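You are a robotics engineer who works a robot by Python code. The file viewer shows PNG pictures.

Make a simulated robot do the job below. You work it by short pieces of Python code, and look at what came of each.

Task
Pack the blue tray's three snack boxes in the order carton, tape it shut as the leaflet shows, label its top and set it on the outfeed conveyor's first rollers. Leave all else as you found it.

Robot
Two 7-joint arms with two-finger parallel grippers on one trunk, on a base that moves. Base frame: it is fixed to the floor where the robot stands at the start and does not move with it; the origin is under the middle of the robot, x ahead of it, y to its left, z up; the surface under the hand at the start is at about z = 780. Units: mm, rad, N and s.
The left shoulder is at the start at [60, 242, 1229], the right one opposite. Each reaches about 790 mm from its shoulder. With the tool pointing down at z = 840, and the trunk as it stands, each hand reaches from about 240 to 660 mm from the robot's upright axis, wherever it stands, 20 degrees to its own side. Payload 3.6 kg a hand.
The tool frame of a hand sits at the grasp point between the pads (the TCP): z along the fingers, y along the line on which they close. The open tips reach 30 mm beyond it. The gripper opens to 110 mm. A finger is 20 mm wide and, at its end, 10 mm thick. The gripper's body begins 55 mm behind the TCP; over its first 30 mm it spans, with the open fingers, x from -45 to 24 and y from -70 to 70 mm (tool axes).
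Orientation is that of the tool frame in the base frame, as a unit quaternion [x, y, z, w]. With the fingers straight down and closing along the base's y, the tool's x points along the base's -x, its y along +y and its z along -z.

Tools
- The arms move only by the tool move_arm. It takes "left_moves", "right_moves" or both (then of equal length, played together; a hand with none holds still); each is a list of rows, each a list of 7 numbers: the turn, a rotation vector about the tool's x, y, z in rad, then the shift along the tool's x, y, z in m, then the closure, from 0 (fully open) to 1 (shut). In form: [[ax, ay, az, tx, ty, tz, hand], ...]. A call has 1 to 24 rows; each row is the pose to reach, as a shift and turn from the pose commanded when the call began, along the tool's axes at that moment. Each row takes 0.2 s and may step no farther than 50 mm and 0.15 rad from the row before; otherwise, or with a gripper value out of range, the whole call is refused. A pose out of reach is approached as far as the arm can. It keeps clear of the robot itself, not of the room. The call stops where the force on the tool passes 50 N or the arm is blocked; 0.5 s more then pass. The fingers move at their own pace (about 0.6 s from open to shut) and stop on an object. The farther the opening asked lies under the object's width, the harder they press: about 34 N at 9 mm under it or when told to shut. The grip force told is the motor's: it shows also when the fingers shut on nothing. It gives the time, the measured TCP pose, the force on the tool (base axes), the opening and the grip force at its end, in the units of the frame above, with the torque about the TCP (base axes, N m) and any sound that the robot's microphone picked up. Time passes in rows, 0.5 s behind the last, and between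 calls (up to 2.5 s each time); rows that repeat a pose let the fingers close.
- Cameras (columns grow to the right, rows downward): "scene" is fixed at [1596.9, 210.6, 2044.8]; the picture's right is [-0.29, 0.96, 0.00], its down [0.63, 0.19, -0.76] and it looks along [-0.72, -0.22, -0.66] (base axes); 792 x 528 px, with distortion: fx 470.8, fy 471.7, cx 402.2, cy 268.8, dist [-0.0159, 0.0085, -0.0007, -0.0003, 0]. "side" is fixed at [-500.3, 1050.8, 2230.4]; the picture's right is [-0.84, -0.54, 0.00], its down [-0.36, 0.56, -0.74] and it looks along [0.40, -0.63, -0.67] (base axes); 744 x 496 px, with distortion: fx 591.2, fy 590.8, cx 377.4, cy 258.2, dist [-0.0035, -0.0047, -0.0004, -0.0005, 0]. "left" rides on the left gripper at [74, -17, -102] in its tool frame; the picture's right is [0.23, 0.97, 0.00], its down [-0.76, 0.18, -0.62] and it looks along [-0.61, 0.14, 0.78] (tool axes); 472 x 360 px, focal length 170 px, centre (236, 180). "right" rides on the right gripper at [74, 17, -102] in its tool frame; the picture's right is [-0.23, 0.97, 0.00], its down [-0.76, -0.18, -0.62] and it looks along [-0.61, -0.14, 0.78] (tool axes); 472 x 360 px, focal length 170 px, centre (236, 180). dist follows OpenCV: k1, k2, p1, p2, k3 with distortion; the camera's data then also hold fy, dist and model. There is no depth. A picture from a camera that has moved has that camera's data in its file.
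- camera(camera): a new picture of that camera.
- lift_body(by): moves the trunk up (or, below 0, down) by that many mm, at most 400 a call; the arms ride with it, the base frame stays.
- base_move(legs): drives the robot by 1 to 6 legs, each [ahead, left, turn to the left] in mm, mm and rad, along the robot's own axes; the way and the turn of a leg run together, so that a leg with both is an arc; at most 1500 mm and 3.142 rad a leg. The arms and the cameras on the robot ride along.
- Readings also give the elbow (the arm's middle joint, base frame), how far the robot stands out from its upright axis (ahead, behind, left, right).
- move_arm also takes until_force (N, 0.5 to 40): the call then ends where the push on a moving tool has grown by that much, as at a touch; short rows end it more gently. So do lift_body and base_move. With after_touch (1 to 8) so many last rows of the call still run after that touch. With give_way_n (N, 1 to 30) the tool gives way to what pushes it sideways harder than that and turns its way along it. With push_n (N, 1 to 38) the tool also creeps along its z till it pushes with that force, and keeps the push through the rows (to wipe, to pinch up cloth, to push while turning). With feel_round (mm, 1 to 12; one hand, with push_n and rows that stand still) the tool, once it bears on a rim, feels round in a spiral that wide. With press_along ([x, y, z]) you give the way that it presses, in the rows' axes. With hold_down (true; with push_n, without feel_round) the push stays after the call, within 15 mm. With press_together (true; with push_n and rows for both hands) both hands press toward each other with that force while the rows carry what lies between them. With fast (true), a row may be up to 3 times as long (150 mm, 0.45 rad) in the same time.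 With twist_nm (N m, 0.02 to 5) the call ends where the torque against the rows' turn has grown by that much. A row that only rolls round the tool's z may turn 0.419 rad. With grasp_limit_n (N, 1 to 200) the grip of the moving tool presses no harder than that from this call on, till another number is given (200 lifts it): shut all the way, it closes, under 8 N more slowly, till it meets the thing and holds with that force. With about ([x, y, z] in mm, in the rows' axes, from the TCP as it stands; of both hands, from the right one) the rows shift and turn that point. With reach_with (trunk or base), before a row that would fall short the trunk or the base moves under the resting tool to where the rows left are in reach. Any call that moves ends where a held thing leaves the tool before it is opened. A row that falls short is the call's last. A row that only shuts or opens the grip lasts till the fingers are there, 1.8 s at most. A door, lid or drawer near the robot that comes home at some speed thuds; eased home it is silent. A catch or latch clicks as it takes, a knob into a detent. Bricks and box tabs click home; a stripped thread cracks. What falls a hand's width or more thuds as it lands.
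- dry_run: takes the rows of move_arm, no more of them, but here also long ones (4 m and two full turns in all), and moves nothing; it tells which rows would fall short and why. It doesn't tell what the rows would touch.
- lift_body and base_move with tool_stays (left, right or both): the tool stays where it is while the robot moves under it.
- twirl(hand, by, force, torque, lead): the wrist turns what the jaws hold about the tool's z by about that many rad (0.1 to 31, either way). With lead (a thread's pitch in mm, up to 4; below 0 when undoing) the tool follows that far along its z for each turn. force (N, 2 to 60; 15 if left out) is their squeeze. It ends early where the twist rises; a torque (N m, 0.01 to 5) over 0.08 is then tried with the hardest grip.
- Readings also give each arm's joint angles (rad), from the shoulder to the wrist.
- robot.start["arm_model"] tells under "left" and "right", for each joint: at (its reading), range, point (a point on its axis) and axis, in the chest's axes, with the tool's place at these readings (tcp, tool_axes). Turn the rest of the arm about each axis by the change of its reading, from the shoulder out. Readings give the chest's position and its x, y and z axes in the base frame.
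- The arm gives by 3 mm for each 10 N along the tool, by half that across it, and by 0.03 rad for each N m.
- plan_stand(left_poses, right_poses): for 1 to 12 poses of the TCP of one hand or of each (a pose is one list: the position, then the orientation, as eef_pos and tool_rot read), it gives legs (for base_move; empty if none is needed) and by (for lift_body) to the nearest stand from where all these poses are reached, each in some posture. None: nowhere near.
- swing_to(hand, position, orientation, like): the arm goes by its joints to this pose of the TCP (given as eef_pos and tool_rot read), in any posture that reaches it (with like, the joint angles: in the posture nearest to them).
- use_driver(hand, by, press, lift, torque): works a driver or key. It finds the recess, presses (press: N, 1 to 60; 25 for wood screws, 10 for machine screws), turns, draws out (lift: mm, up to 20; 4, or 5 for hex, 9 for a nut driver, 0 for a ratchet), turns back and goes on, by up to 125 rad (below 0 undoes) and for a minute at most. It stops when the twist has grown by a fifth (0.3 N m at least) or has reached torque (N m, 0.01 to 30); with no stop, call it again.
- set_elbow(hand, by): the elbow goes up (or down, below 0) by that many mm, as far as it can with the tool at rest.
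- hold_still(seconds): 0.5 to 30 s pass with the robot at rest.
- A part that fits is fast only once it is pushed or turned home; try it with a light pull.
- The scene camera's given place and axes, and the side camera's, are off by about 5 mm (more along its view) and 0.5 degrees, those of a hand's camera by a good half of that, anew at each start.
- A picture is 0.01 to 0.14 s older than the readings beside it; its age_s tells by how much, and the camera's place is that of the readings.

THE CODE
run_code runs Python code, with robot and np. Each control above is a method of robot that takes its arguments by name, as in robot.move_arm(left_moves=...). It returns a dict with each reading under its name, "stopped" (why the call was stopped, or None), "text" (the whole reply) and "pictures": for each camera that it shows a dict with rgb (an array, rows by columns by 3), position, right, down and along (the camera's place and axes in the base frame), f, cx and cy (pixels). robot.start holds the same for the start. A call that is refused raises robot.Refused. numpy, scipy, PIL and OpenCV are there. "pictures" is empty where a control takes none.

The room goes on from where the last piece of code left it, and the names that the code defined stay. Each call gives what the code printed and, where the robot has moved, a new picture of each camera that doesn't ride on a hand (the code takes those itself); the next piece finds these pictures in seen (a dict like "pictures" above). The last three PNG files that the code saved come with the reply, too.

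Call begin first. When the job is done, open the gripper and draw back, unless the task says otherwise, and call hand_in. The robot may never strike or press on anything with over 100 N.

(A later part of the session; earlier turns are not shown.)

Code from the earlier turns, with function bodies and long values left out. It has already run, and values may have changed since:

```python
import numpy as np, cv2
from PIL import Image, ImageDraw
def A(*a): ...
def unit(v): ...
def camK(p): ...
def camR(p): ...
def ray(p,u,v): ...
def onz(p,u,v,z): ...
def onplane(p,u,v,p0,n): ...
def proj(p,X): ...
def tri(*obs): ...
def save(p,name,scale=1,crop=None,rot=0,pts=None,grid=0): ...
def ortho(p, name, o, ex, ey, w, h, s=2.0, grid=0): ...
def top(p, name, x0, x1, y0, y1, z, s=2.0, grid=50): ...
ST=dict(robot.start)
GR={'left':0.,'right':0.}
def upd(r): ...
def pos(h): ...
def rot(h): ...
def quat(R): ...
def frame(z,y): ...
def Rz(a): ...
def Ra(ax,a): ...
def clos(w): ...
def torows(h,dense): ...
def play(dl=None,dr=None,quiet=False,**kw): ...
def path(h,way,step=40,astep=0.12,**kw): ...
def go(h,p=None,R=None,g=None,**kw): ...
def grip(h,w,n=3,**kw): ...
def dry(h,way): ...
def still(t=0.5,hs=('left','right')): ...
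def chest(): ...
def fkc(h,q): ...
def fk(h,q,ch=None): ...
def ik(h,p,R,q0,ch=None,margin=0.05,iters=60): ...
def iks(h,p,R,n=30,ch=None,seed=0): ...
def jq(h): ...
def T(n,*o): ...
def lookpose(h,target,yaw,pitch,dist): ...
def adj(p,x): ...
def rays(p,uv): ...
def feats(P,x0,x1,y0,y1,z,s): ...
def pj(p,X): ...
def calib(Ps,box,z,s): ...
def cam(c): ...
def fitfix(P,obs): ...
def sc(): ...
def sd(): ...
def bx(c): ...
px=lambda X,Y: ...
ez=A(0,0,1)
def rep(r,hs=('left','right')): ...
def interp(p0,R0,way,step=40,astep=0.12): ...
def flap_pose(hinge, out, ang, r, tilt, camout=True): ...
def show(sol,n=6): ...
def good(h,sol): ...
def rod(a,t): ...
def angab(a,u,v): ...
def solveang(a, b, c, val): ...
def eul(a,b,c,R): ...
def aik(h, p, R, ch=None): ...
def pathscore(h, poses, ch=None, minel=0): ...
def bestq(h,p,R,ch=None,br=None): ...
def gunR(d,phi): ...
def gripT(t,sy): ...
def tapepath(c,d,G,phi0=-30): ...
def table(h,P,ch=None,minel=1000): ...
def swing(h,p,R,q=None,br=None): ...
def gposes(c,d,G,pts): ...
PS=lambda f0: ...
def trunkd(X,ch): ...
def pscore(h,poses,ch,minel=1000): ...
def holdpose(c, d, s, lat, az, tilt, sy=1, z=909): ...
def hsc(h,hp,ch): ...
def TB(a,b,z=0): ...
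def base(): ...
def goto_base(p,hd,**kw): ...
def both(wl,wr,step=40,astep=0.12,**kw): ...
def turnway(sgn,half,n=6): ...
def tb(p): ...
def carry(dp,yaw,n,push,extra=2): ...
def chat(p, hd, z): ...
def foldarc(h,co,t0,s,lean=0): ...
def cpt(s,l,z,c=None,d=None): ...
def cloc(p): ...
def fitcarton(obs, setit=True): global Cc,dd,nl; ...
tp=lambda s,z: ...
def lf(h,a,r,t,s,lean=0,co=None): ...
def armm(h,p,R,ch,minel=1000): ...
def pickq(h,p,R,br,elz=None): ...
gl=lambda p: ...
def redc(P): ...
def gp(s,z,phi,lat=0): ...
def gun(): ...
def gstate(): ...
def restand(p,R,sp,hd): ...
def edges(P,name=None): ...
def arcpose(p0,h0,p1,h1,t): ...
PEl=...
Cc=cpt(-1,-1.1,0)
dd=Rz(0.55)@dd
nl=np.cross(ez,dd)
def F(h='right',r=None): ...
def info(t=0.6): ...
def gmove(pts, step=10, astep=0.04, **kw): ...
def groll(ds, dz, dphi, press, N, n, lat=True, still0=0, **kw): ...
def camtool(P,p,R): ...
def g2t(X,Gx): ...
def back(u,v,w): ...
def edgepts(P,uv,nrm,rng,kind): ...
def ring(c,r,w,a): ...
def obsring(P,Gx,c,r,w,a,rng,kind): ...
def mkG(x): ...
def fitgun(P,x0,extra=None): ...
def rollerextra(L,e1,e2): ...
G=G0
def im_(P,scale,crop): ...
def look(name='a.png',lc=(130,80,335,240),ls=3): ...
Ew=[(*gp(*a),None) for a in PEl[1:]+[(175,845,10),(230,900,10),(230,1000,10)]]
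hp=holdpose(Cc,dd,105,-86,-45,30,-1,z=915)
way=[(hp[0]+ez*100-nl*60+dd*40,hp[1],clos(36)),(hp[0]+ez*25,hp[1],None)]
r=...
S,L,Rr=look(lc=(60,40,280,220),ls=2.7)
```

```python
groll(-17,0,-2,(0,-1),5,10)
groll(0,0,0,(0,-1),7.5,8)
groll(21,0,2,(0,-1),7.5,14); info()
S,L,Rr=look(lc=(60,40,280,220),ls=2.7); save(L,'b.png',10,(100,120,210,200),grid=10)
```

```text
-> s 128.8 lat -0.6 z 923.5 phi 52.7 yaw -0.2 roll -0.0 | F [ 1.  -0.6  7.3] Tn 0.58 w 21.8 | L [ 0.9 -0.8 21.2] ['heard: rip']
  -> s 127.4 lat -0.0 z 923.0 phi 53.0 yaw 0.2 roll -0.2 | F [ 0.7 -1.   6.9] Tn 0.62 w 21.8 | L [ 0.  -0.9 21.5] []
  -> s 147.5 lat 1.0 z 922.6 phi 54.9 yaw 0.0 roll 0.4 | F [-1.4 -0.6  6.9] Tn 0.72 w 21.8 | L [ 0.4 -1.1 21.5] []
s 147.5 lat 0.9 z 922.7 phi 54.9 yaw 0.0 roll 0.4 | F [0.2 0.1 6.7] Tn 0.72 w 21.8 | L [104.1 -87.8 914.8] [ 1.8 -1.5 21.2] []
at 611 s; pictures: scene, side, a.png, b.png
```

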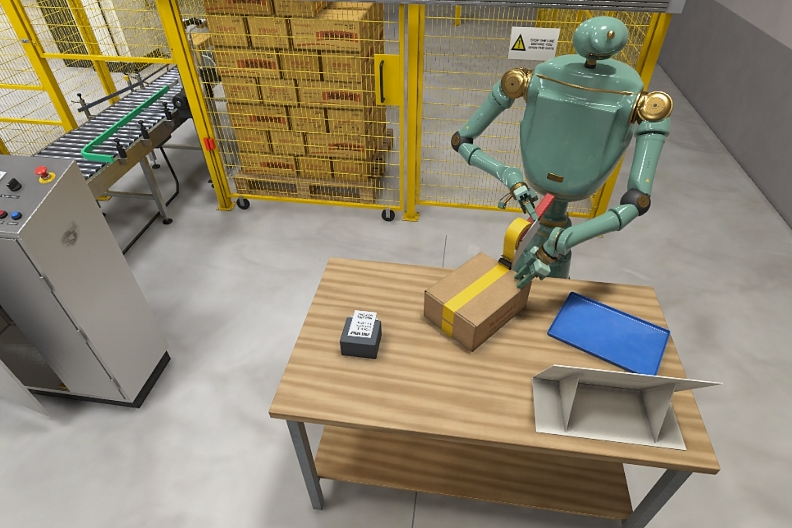

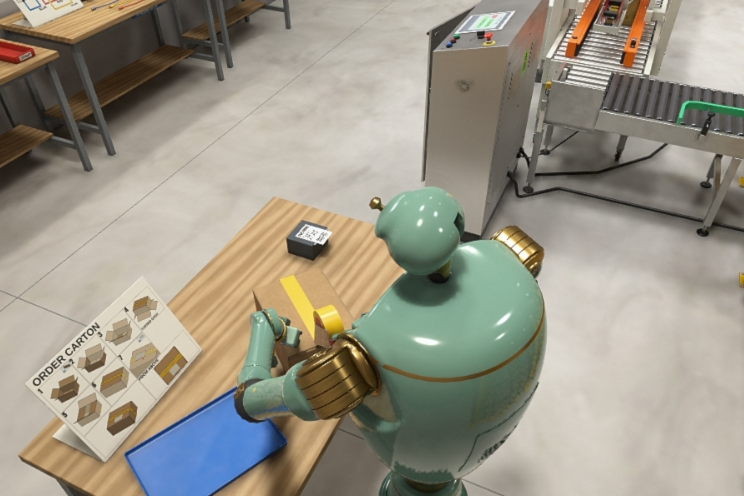

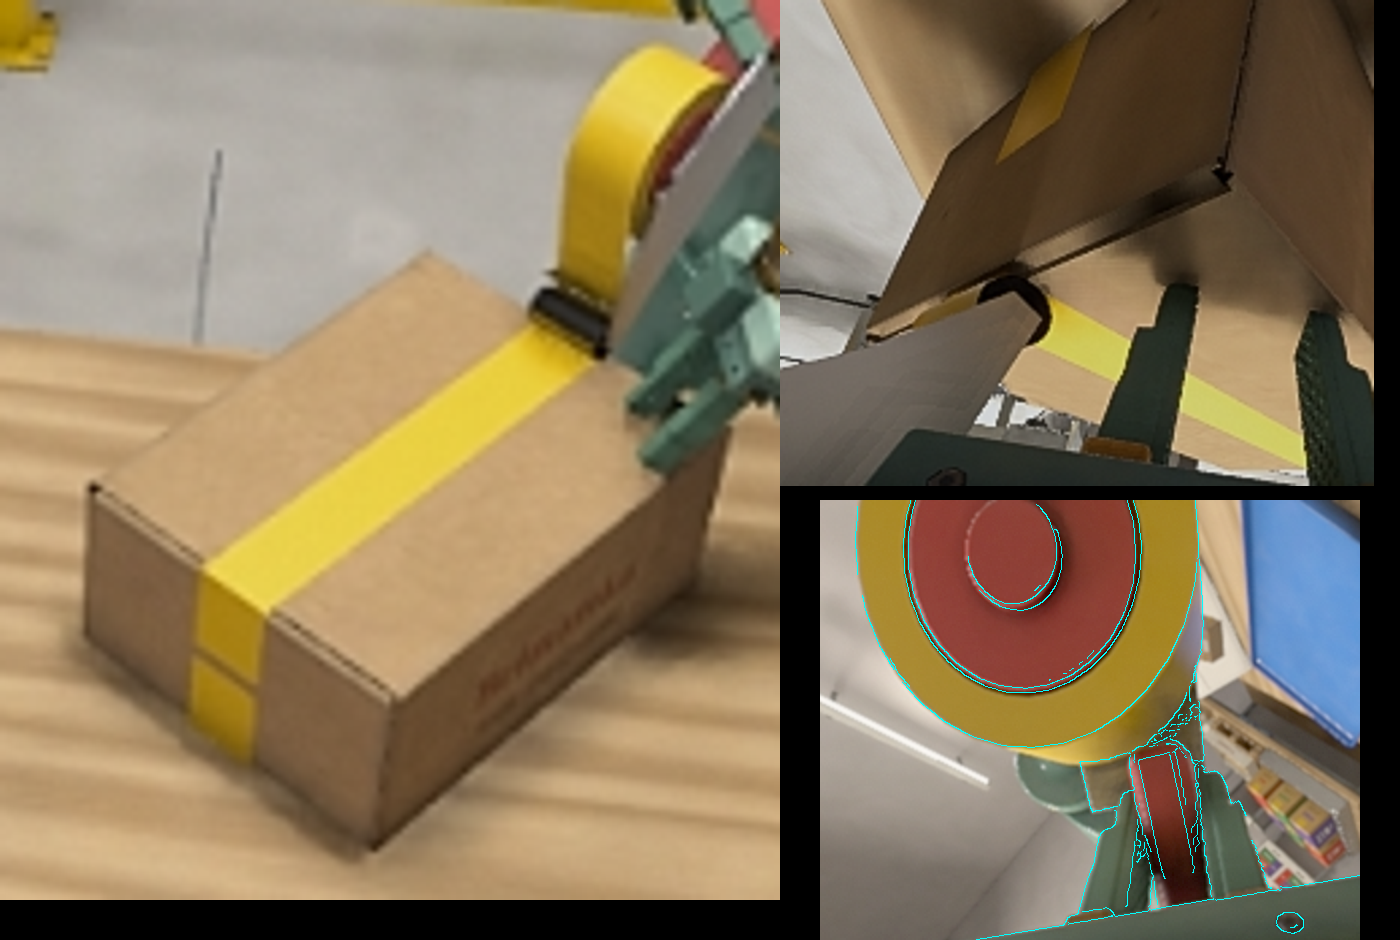

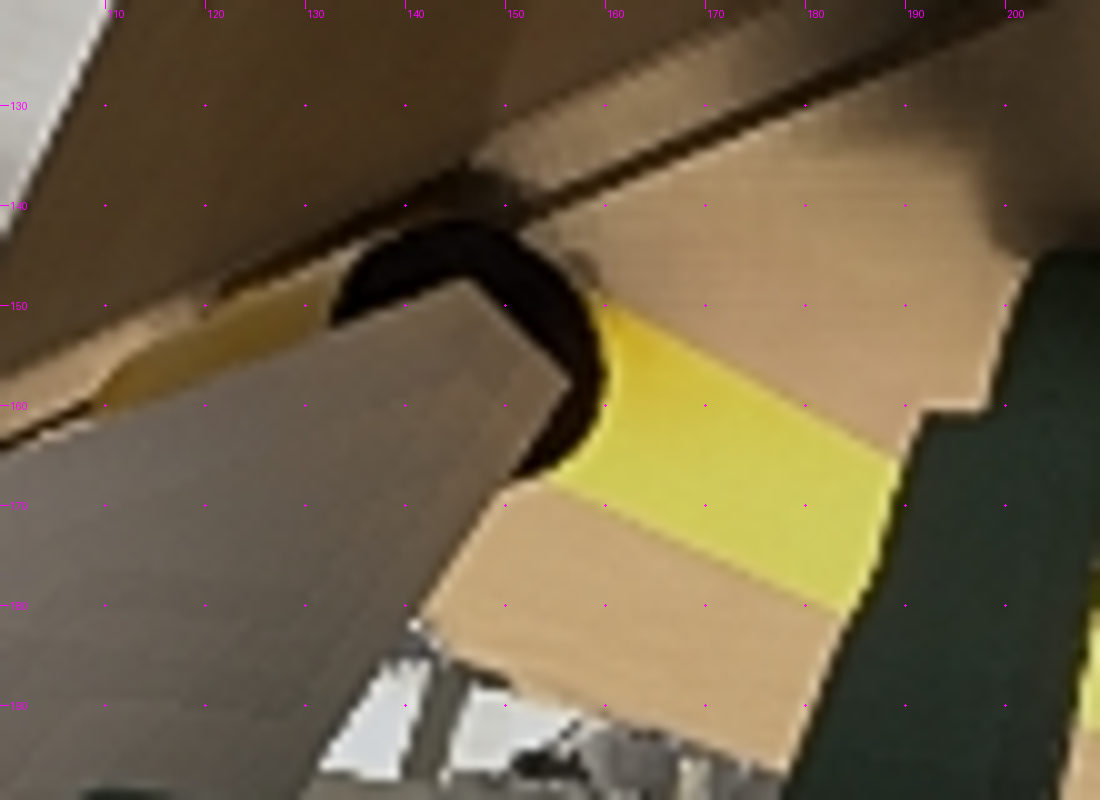

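```python
import inspect
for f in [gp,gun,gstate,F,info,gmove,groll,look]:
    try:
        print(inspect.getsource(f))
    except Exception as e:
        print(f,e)
info()
look('r0',lc=(60,40,280,220),ls=2.7)
```

```text
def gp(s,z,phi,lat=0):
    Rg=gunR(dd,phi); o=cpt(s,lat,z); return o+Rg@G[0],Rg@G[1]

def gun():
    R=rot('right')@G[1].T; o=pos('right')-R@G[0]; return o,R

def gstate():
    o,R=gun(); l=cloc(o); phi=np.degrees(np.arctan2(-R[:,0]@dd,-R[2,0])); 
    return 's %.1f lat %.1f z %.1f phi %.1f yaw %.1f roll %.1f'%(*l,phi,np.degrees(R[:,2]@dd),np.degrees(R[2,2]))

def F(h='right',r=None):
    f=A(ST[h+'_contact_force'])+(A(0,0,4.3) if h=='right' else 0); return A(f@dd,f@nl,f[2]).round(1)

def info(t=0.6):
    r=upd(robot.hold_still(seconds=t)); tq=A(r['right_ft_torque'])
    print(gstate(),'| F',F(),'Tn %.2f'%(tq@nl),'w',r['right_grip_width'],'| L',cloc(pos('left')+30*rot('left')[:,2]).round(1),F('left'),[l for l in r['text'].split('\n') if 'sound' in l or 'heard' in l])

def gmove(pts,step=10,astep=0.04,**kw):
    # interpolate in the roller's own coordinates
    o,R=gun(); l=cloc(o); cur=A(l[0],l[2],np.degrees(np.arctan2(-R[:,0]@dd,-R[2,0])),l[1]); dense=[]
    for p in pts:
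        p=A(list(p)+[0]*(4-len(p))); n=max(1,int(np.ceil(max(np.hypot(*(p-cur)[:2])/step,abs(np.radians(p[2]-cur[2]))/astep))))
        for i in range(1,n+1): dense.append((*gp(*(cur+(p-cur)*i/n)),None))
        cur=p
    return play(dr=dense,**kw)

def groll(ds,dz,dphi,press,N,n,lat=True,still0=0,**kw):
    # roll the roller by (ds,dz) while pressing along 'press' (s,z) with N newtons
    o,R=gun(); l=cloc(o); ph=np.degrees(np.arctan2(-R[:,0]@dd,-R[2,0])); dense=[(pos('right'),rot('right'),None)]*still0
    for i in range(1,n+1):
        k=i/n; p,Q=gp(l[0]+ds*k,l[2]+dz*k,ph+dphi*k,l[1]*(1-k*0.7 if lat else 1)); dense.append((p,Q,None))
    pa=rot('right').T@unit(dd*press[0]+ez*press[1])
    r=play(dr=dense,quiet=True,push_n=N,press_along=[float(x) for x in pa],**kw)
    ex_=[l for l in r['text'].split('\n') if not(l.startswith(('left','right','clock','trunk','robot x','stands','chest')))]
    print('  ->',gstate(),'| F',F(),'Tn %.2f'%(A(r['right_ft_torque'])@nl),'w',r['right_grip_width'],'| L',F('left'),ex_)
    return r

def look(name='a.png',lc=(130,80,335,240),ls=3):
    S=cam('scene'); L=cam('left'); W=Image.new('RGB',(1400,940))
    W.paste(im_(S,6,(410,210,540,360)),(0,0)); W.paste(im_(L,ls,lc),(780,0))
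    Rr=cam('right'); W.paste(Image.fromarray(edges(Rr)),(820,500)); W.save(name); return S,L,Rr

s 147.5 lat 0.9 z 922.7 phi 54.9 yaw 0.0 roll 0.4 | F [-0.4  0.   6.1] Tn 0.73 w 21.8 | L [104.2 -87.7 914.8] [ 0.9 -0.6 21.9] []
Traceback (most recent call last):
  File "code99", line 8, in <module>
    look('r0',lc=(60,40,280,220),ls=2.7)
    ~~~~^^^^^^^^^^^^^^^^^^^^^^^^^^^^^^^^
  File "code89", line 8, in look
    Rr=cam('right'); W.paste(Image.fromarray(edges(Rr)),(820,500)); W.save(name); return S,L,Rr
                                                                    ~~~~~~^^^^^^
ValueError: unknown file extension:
at 614 s; pictures: scene, side
```

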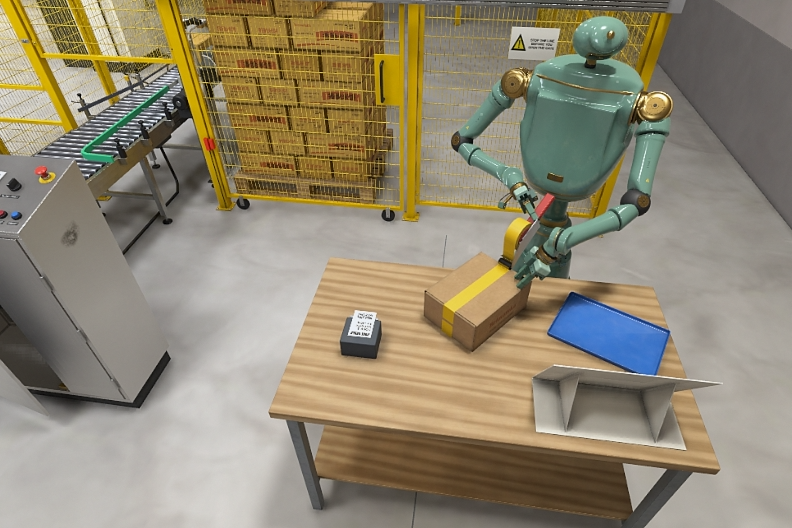

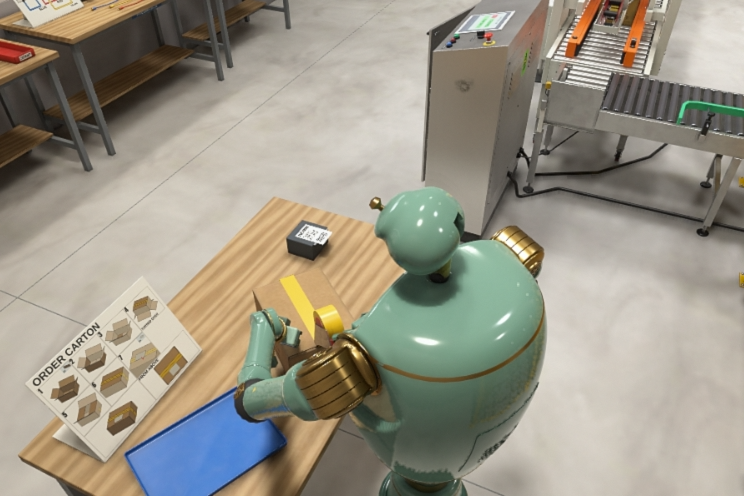

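```python
look('r0.png',lc=(60,40,280,220),ls=2.7)
print(PEl)
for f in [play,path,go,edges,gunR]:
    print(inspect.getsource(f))
print(G)
print(Cc,dd,nl)
```

```text
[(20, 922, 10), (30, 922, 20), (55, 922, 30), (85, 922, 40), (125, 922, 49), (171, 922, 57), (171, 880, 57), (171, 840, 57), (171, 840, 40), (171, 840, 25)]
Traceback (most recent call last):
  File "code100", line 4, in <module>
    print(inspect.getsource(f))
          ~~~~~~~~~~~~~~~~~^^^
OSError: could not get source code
at 616 s; pictures: r0.png
```

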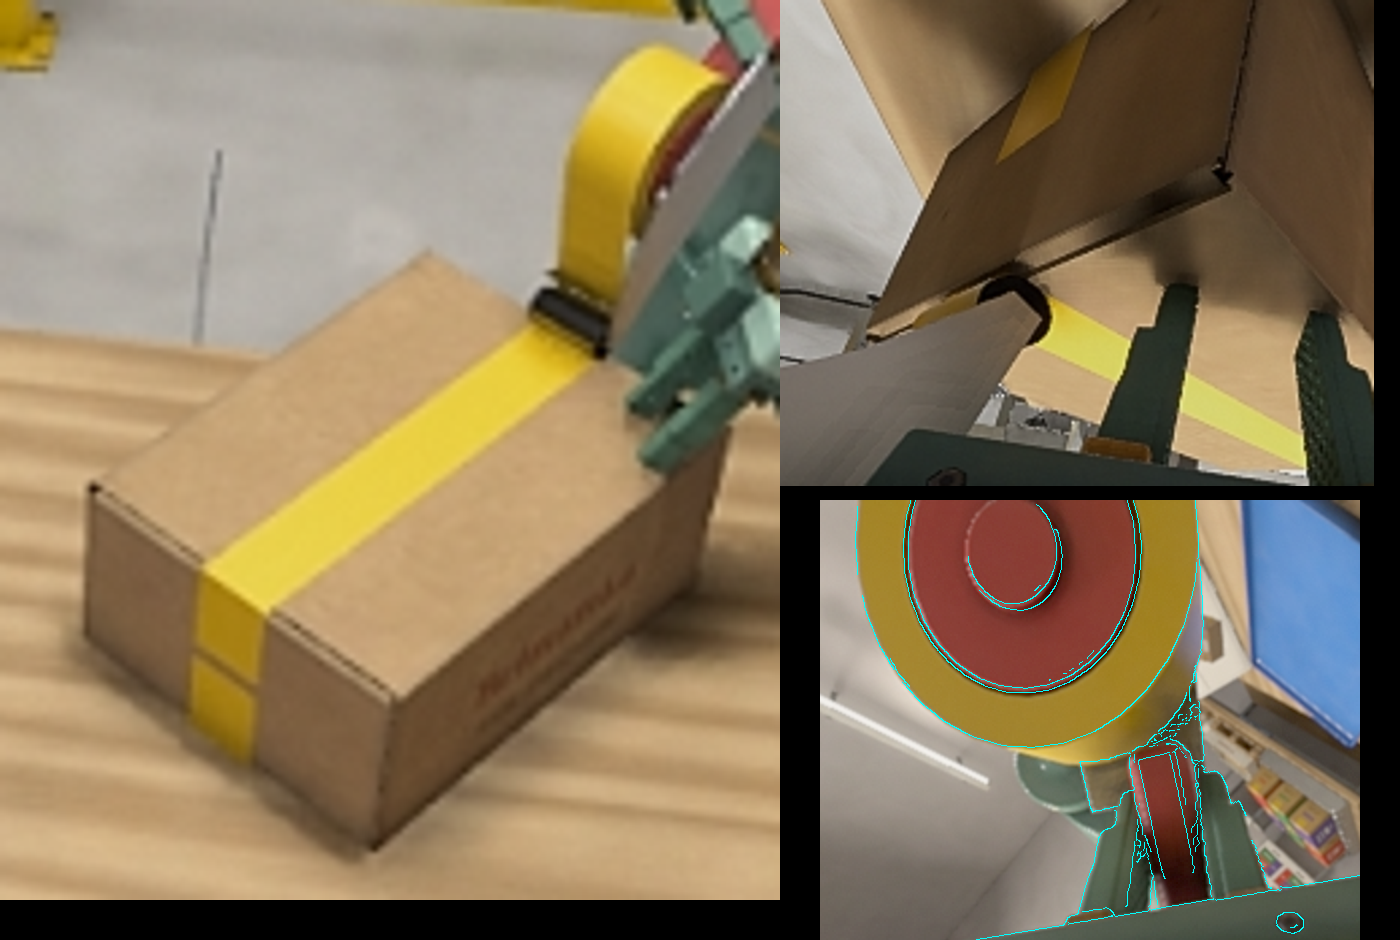

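```python
groll(8,0,0.5,(0,-1),7.5,4)
groll(7,-2,0.5,(-0.3,-0.95),7.5,4)
groll(5,-5,0.5,(-0.7,-0.7),7.5,4)
info()
look('r1.png',lc=(60,40,280,220),ls=2.7)
```

```text
-> s 160.2 lat -0.4 z 917.6 phi 54.0 yaw -0.1 roll 0.0 | F [ 1.2 -0.6  2. ] Tn -0.24 w 21.8 | L [ 1.5 -2.  21.3] []
  -> s 165.9 lat 0.6 z 910.0 phi 53.8 yaw 0.0 roll 0.1 | F [ 0.2  0.  -0.5] Tn -0.31 w 21.8 | L [ 1.7 -1.8 22.3] []
  -> s 166.6 lat -0.0 z 900.6 phi 54.5 yaw 0.0 roll -0.2 | F [-0.3 -1.5  0.1] Tn -0.41 w 21.8 | L [ 2.3 -1.6 22.1] []
s 166.8 lat 0.1 z 900.9 phi 54.5 yaw -0.2 roll -0.0 | F [1.3 0.1 0.2] Tn -0.51 w 21.8 | L [104.1 -87.7 914.9] [ 1.2 -0.5 21. ] []
at 622 s; pictures: scene, side, r1.png
```

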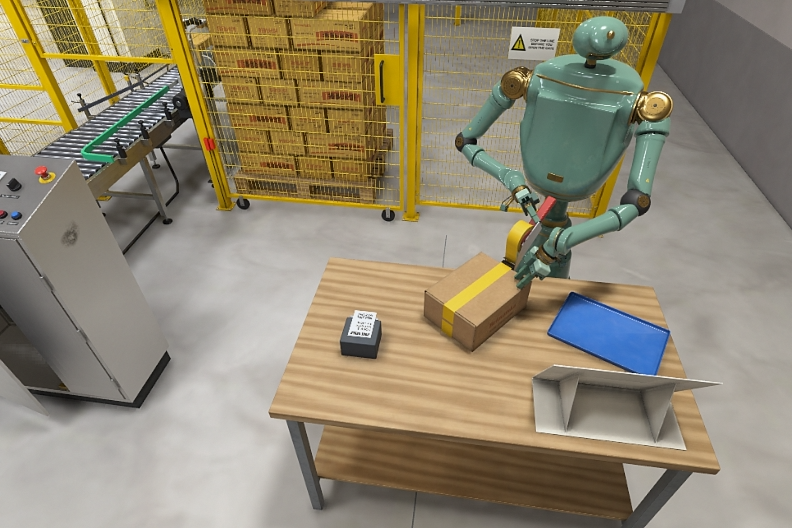

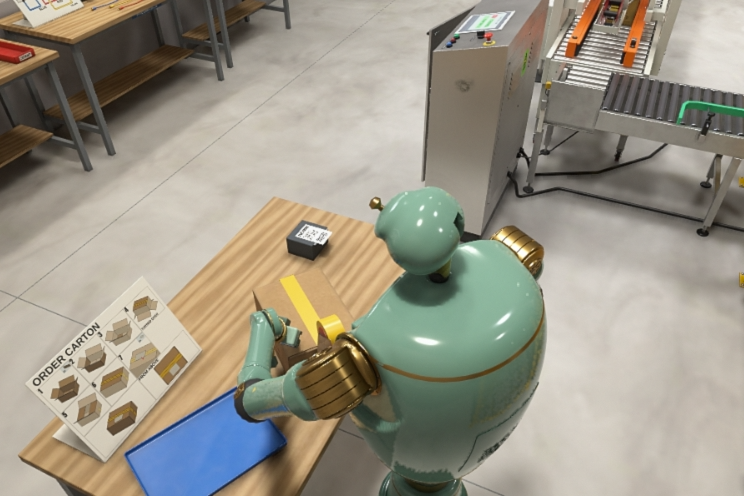

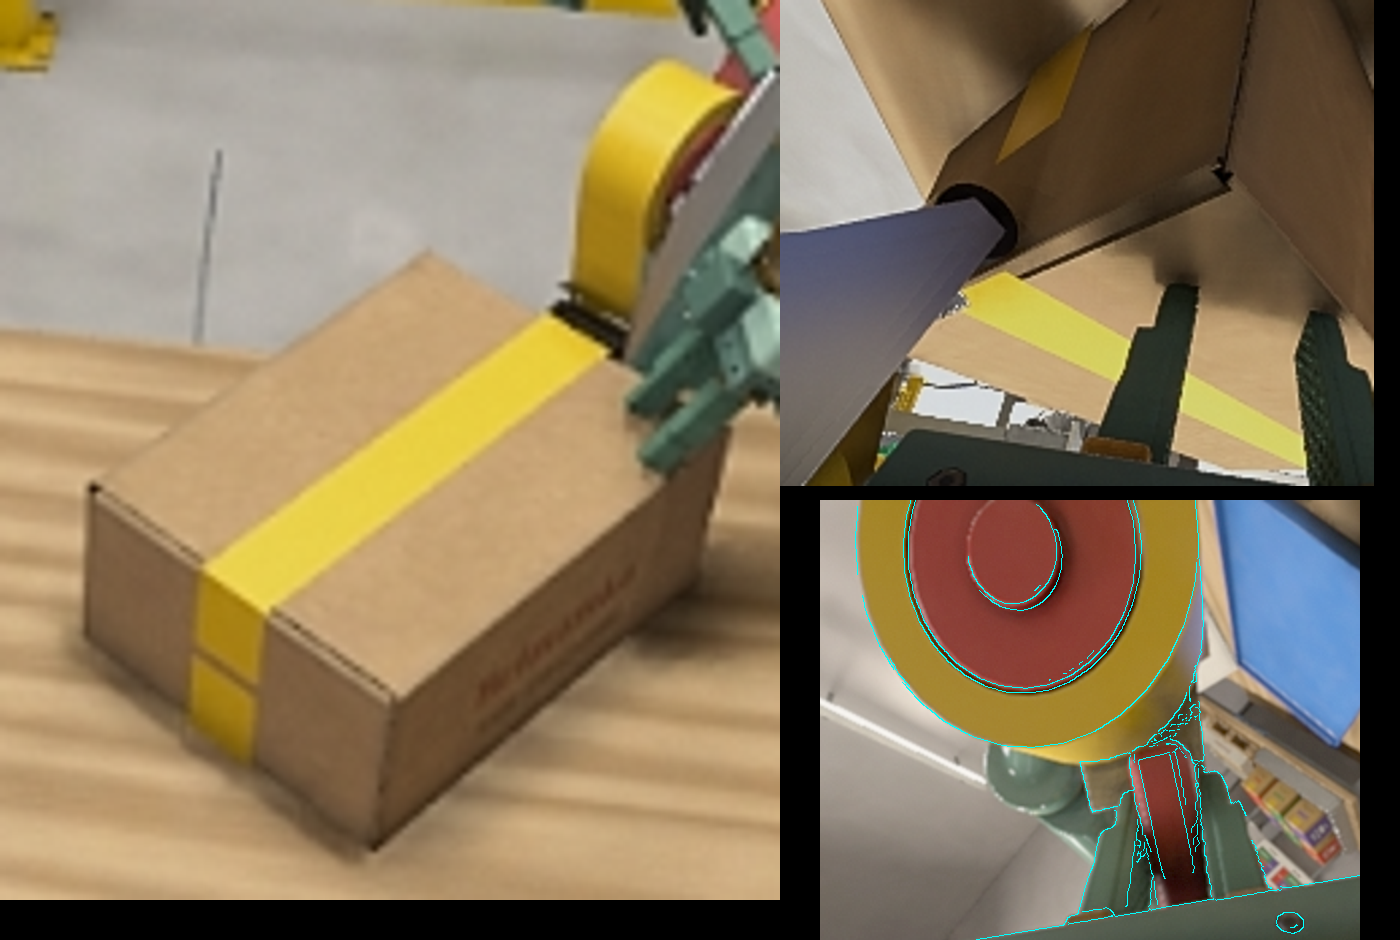

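```python
groll(0,0,0,(-1,0),6,6)
info()
groll(0,4,1,(-1,0),6,5)
info()
look('r1.png',lc=(60,40,280,220),ls=2.7)
```

```text
-> s 166.7 lat 0.1 z 898.9 phi 53.9 yaw 0.1 roll -0.2 | F [5.  0.2 0.9] Tn -0.93 w 21.8 | L [ 0.1 -1.2 20.8] ['heard: rip']
s 166.7 lat 0.1 z 898.9 phi 53.9 yaw 0.1 roll -0.2 | F [ 4.4 -0.1  0.8] Tn -0.90 w 21.8 | L [104.1 -87.7 914.9] [ 1.1 -1.3 20.5] []
  -> s 165.7 lat -1.0 z 902.5 phi 54.2 yaw -0.1 roll 0.1 | F [ 4.8  0.4 -0.2] Tn -1.10 w 21.8 | L [ 0.9 -1.6 21.2] []
s 165.4 lat -0.8 z 903.0 phi 54.3 yaw -0.0 roll -0.1 | F [ 5.4 -0.4  0.2] Tn -1.14 w 21.9 | L [104.1 -87.7 914.9] [ 1.4 -1.4 20.5] []
at 628 s; pictures: scene, side, r1.png
```

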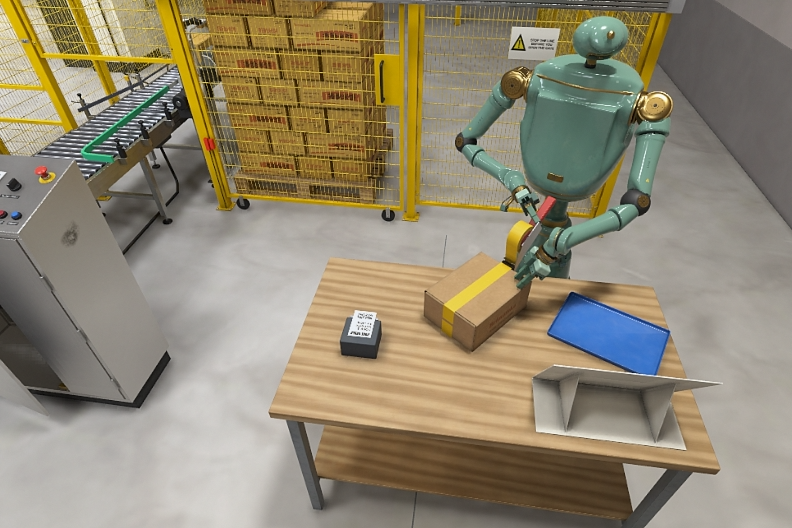

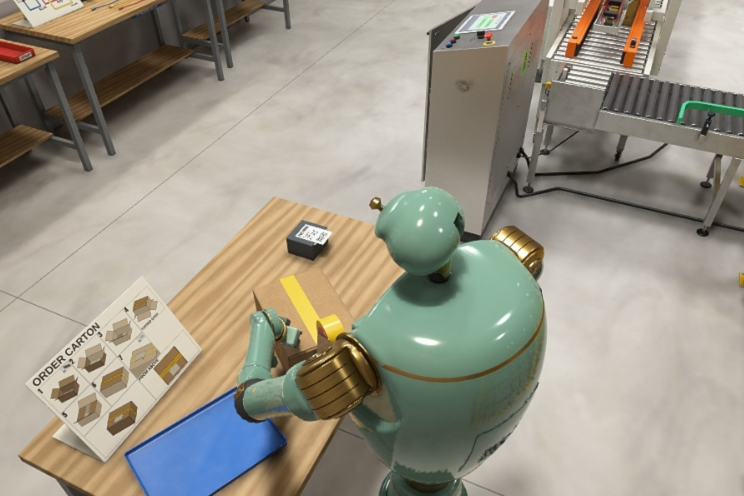

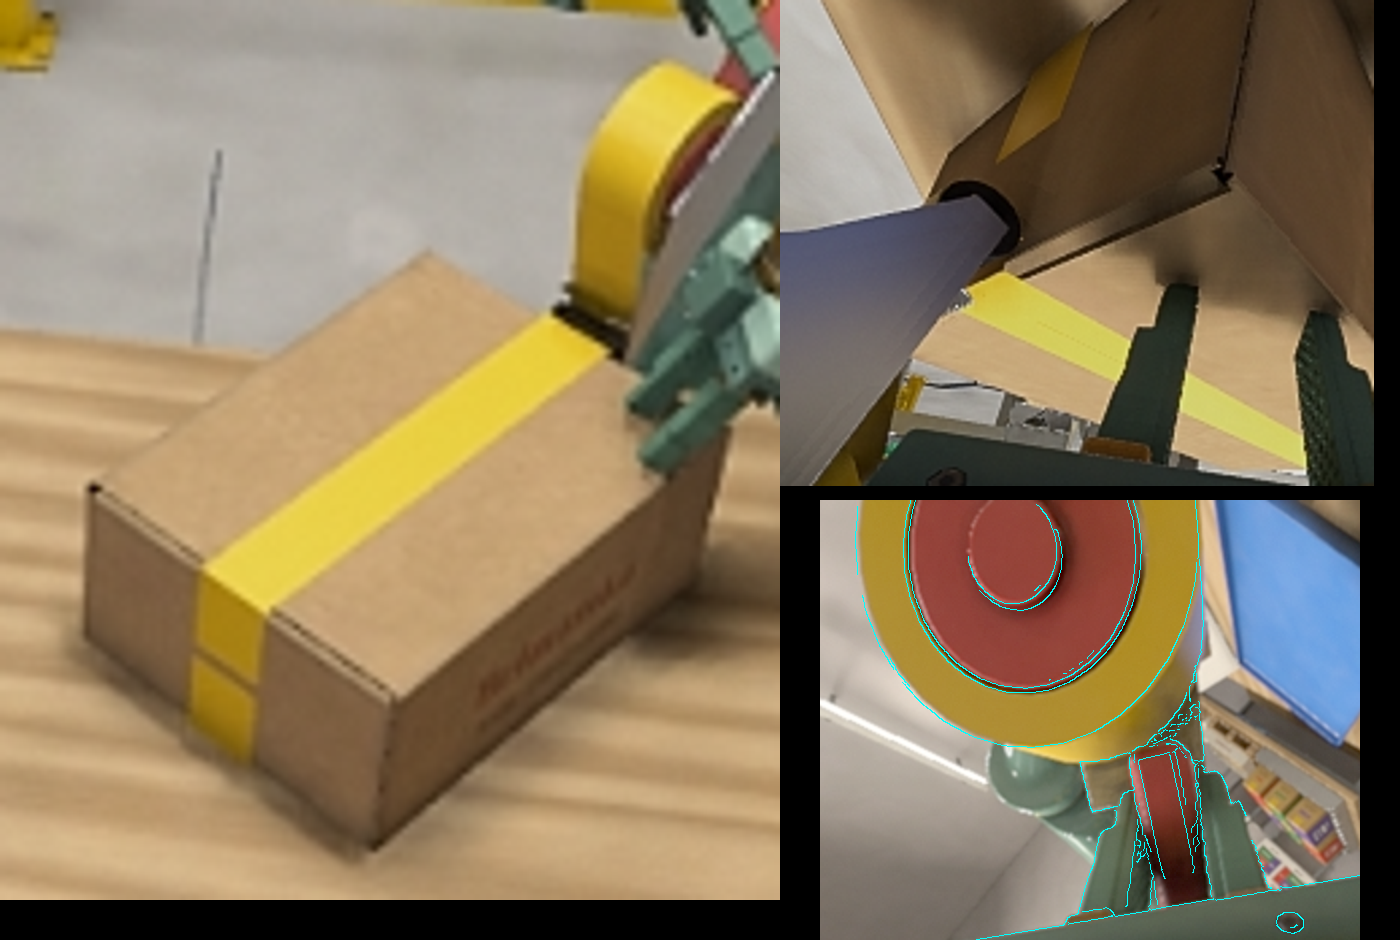

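```python
for ph in (58,62,66,70):
    w=[(*gp(166,z,p_),None) for z,p_ in[(903,ph),(880,ph),(860,ph),(840,ph)]]
    print(ph); dry('right',w)
print(jq('right'))
```

```text
58
dry: every row is in reach
62
dry: every row is in reach
66
dry: every row is in reach
70
dry: every row is in reach
[ 0.148  0.641 -1.169  2.061 -0.447 -0.456  0.082]
at 630 s; pictures: scene, side
```

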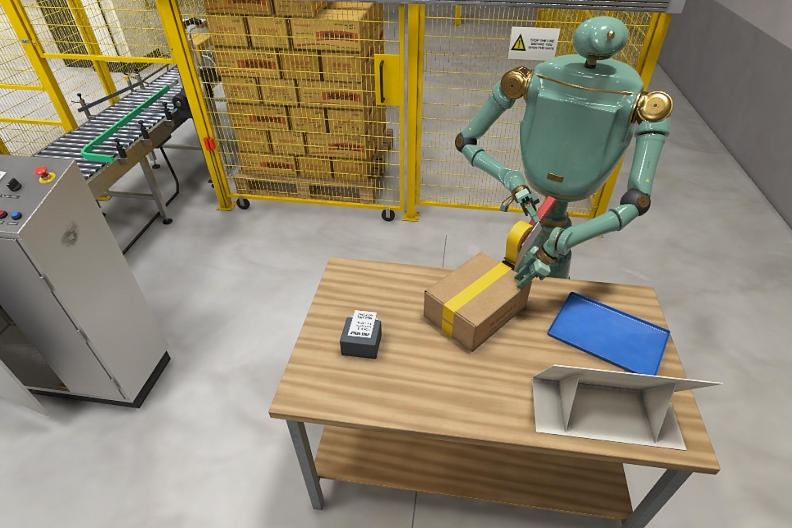

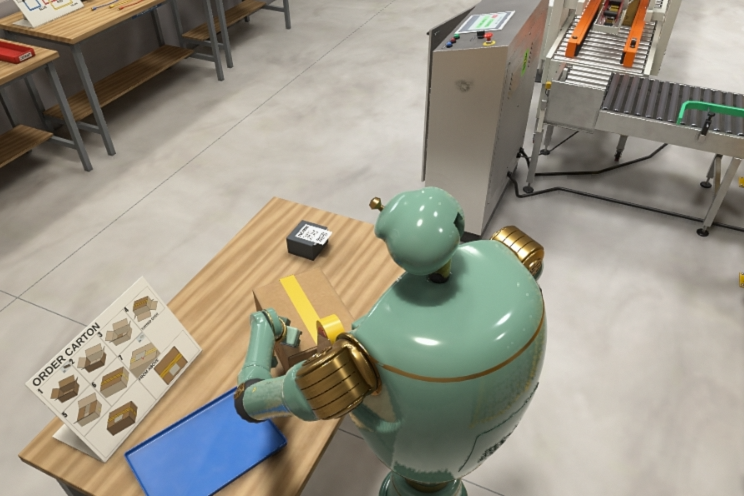

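```python
groll(0,-10,6,(-1,0),6.2,8)
groll(0,-14,4,(-1,0),6.8,8)
info()
look('r1.png',lc=(60,40,280,220),ls=2.7)
```

```text
-> s 161.2 lat -1.7 z 891.3 phi 60.2 yaw -0.4 roll 0.0 | F [ 6.5 -0.3  1.4] Tn -1.17 w 22.6 | L [ 1.4 -2.1 22.4] ['heard: rip']
  -> s 159.0 lat 2.0 z 874.2 phi 64.0 yaw 0.4 roll -0.0 | F [ 8.4 -0.5  0.7] Tn -1.28 w 23.5 | L [ 0.8 -1.6 22.6] ['heard: rip']
s 159.2 lat 2.7 z 873.3 phi 64.0 yaw 0.4 roll 0.2 | F [8.1 0.1 0.5] Tn -1.30 w 23.5 | L [104.  -87.6 914.9] [ 0.5 -0.5 20.8] []
at 637 s; pictures: scene, side, r1.png
```

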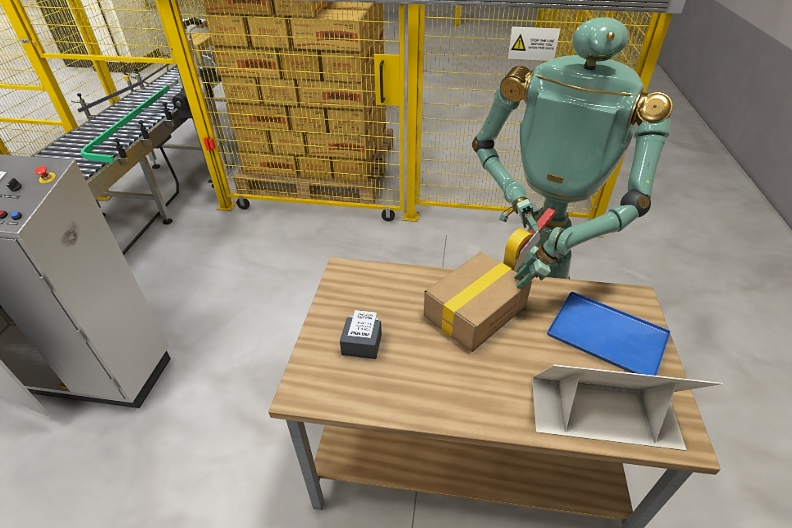

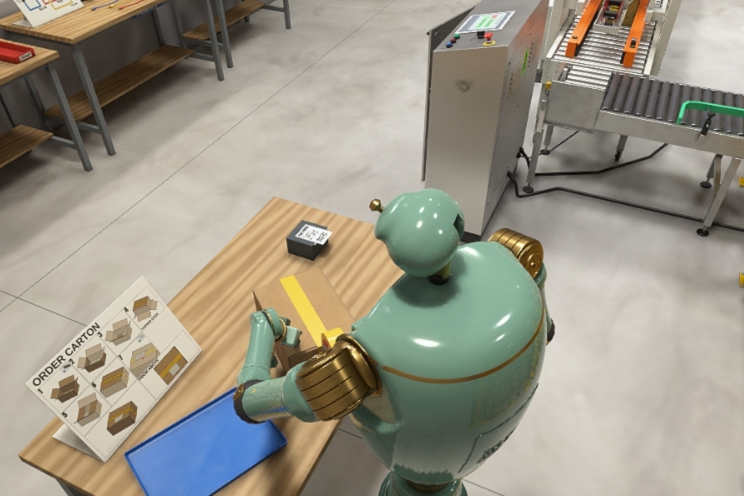

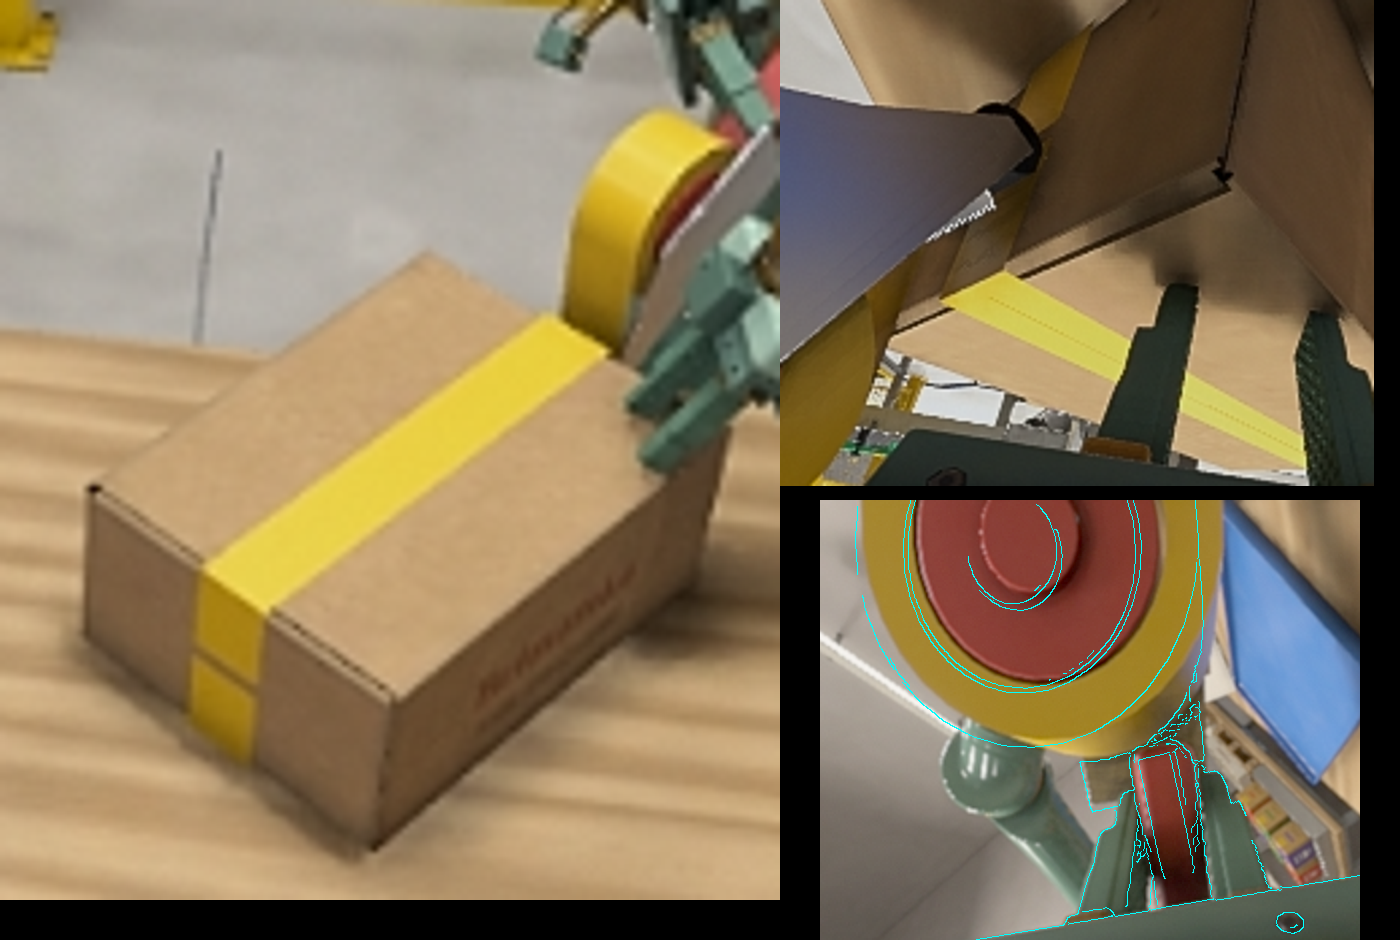

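```python
L=cam('left')
def wallview(L,name,s0=154.5):
    im=ortho(L,None,cpt(s0,-120,925),nl,A(0,0,-1),240,150,4.)
    im=Image.fromarray(np.clip(im.astype(float)*1.6,0,255).astype('u1')); d=ImageDraw.Draw(im)
    for z in range(780,925,10):
        d.line([0,(925-z)*4,15,(925-z)*4],fill=(0,255,255)); d.text((18,(925-z)*4-5),str(z),fill=(0,255,255))
    for l in range(-100,101,20):
        d.line([(l+120)*4,0,(l+120)*4,12],fill=(0,255,255)); d.text(((l+120)*4+2,12),str(l),fill=(0,255,255))
    im.save(name)
wallview(L,'w.png')
L2=dict(L); L2['rgb']=np.clip(L['rgb'].astype(float)*1.5,0,255).astype('u1')
save(L2,'l.png',6,(90,40,240,180),grid=10)
print(cloc(A(L['position'])))
```

```text
[ 213.585 -172.96   984.717]
at 639 s; pictures: w.png, l.png
```

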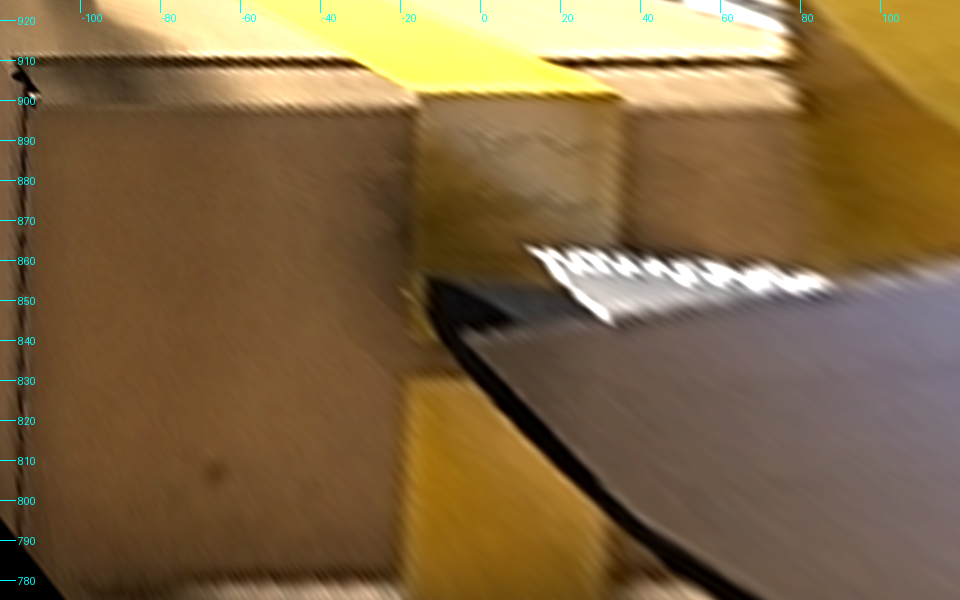

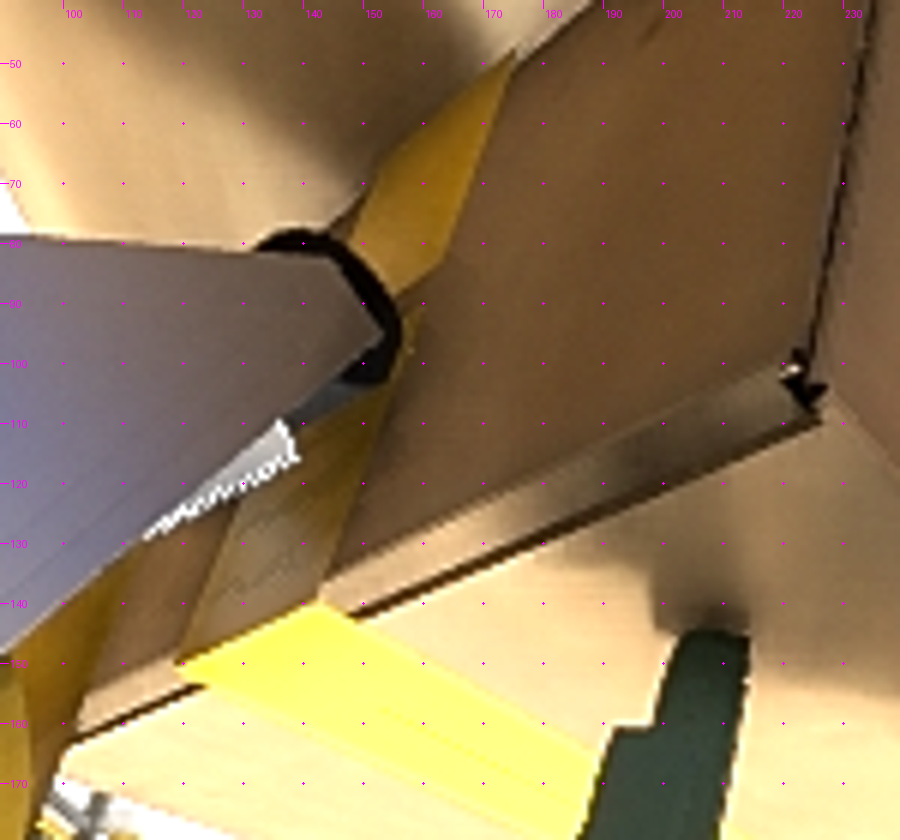

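```python
groll(0,-10,0,(-1,0),6.0,8)
info()
L=cam('left'); wallview(L,'w.png')
look('r1.png',lc=(60,40,280,220),ls=2.7)
```

```text
-> s 158.4 lat 0.3 z 867.6 phi 64.7 yaw -0.0 roll -0.3 | F [ 6.  -0.2  0.7] Tn -0.99 w 23.2 | L [ 0.4 -1.1 20.7] []
s 158.4 lat 0.1 z 867.6 phi 64.7 yaw -0.0 roll -0.3 | F [6.  1.1 1.3] Tn -0.98 w 23.2 | L [103.8 -87.6 914.9] [-0.7 -0.8 20.3] []
at 644 s; pictures: scene, side, w.png, r1.png
```

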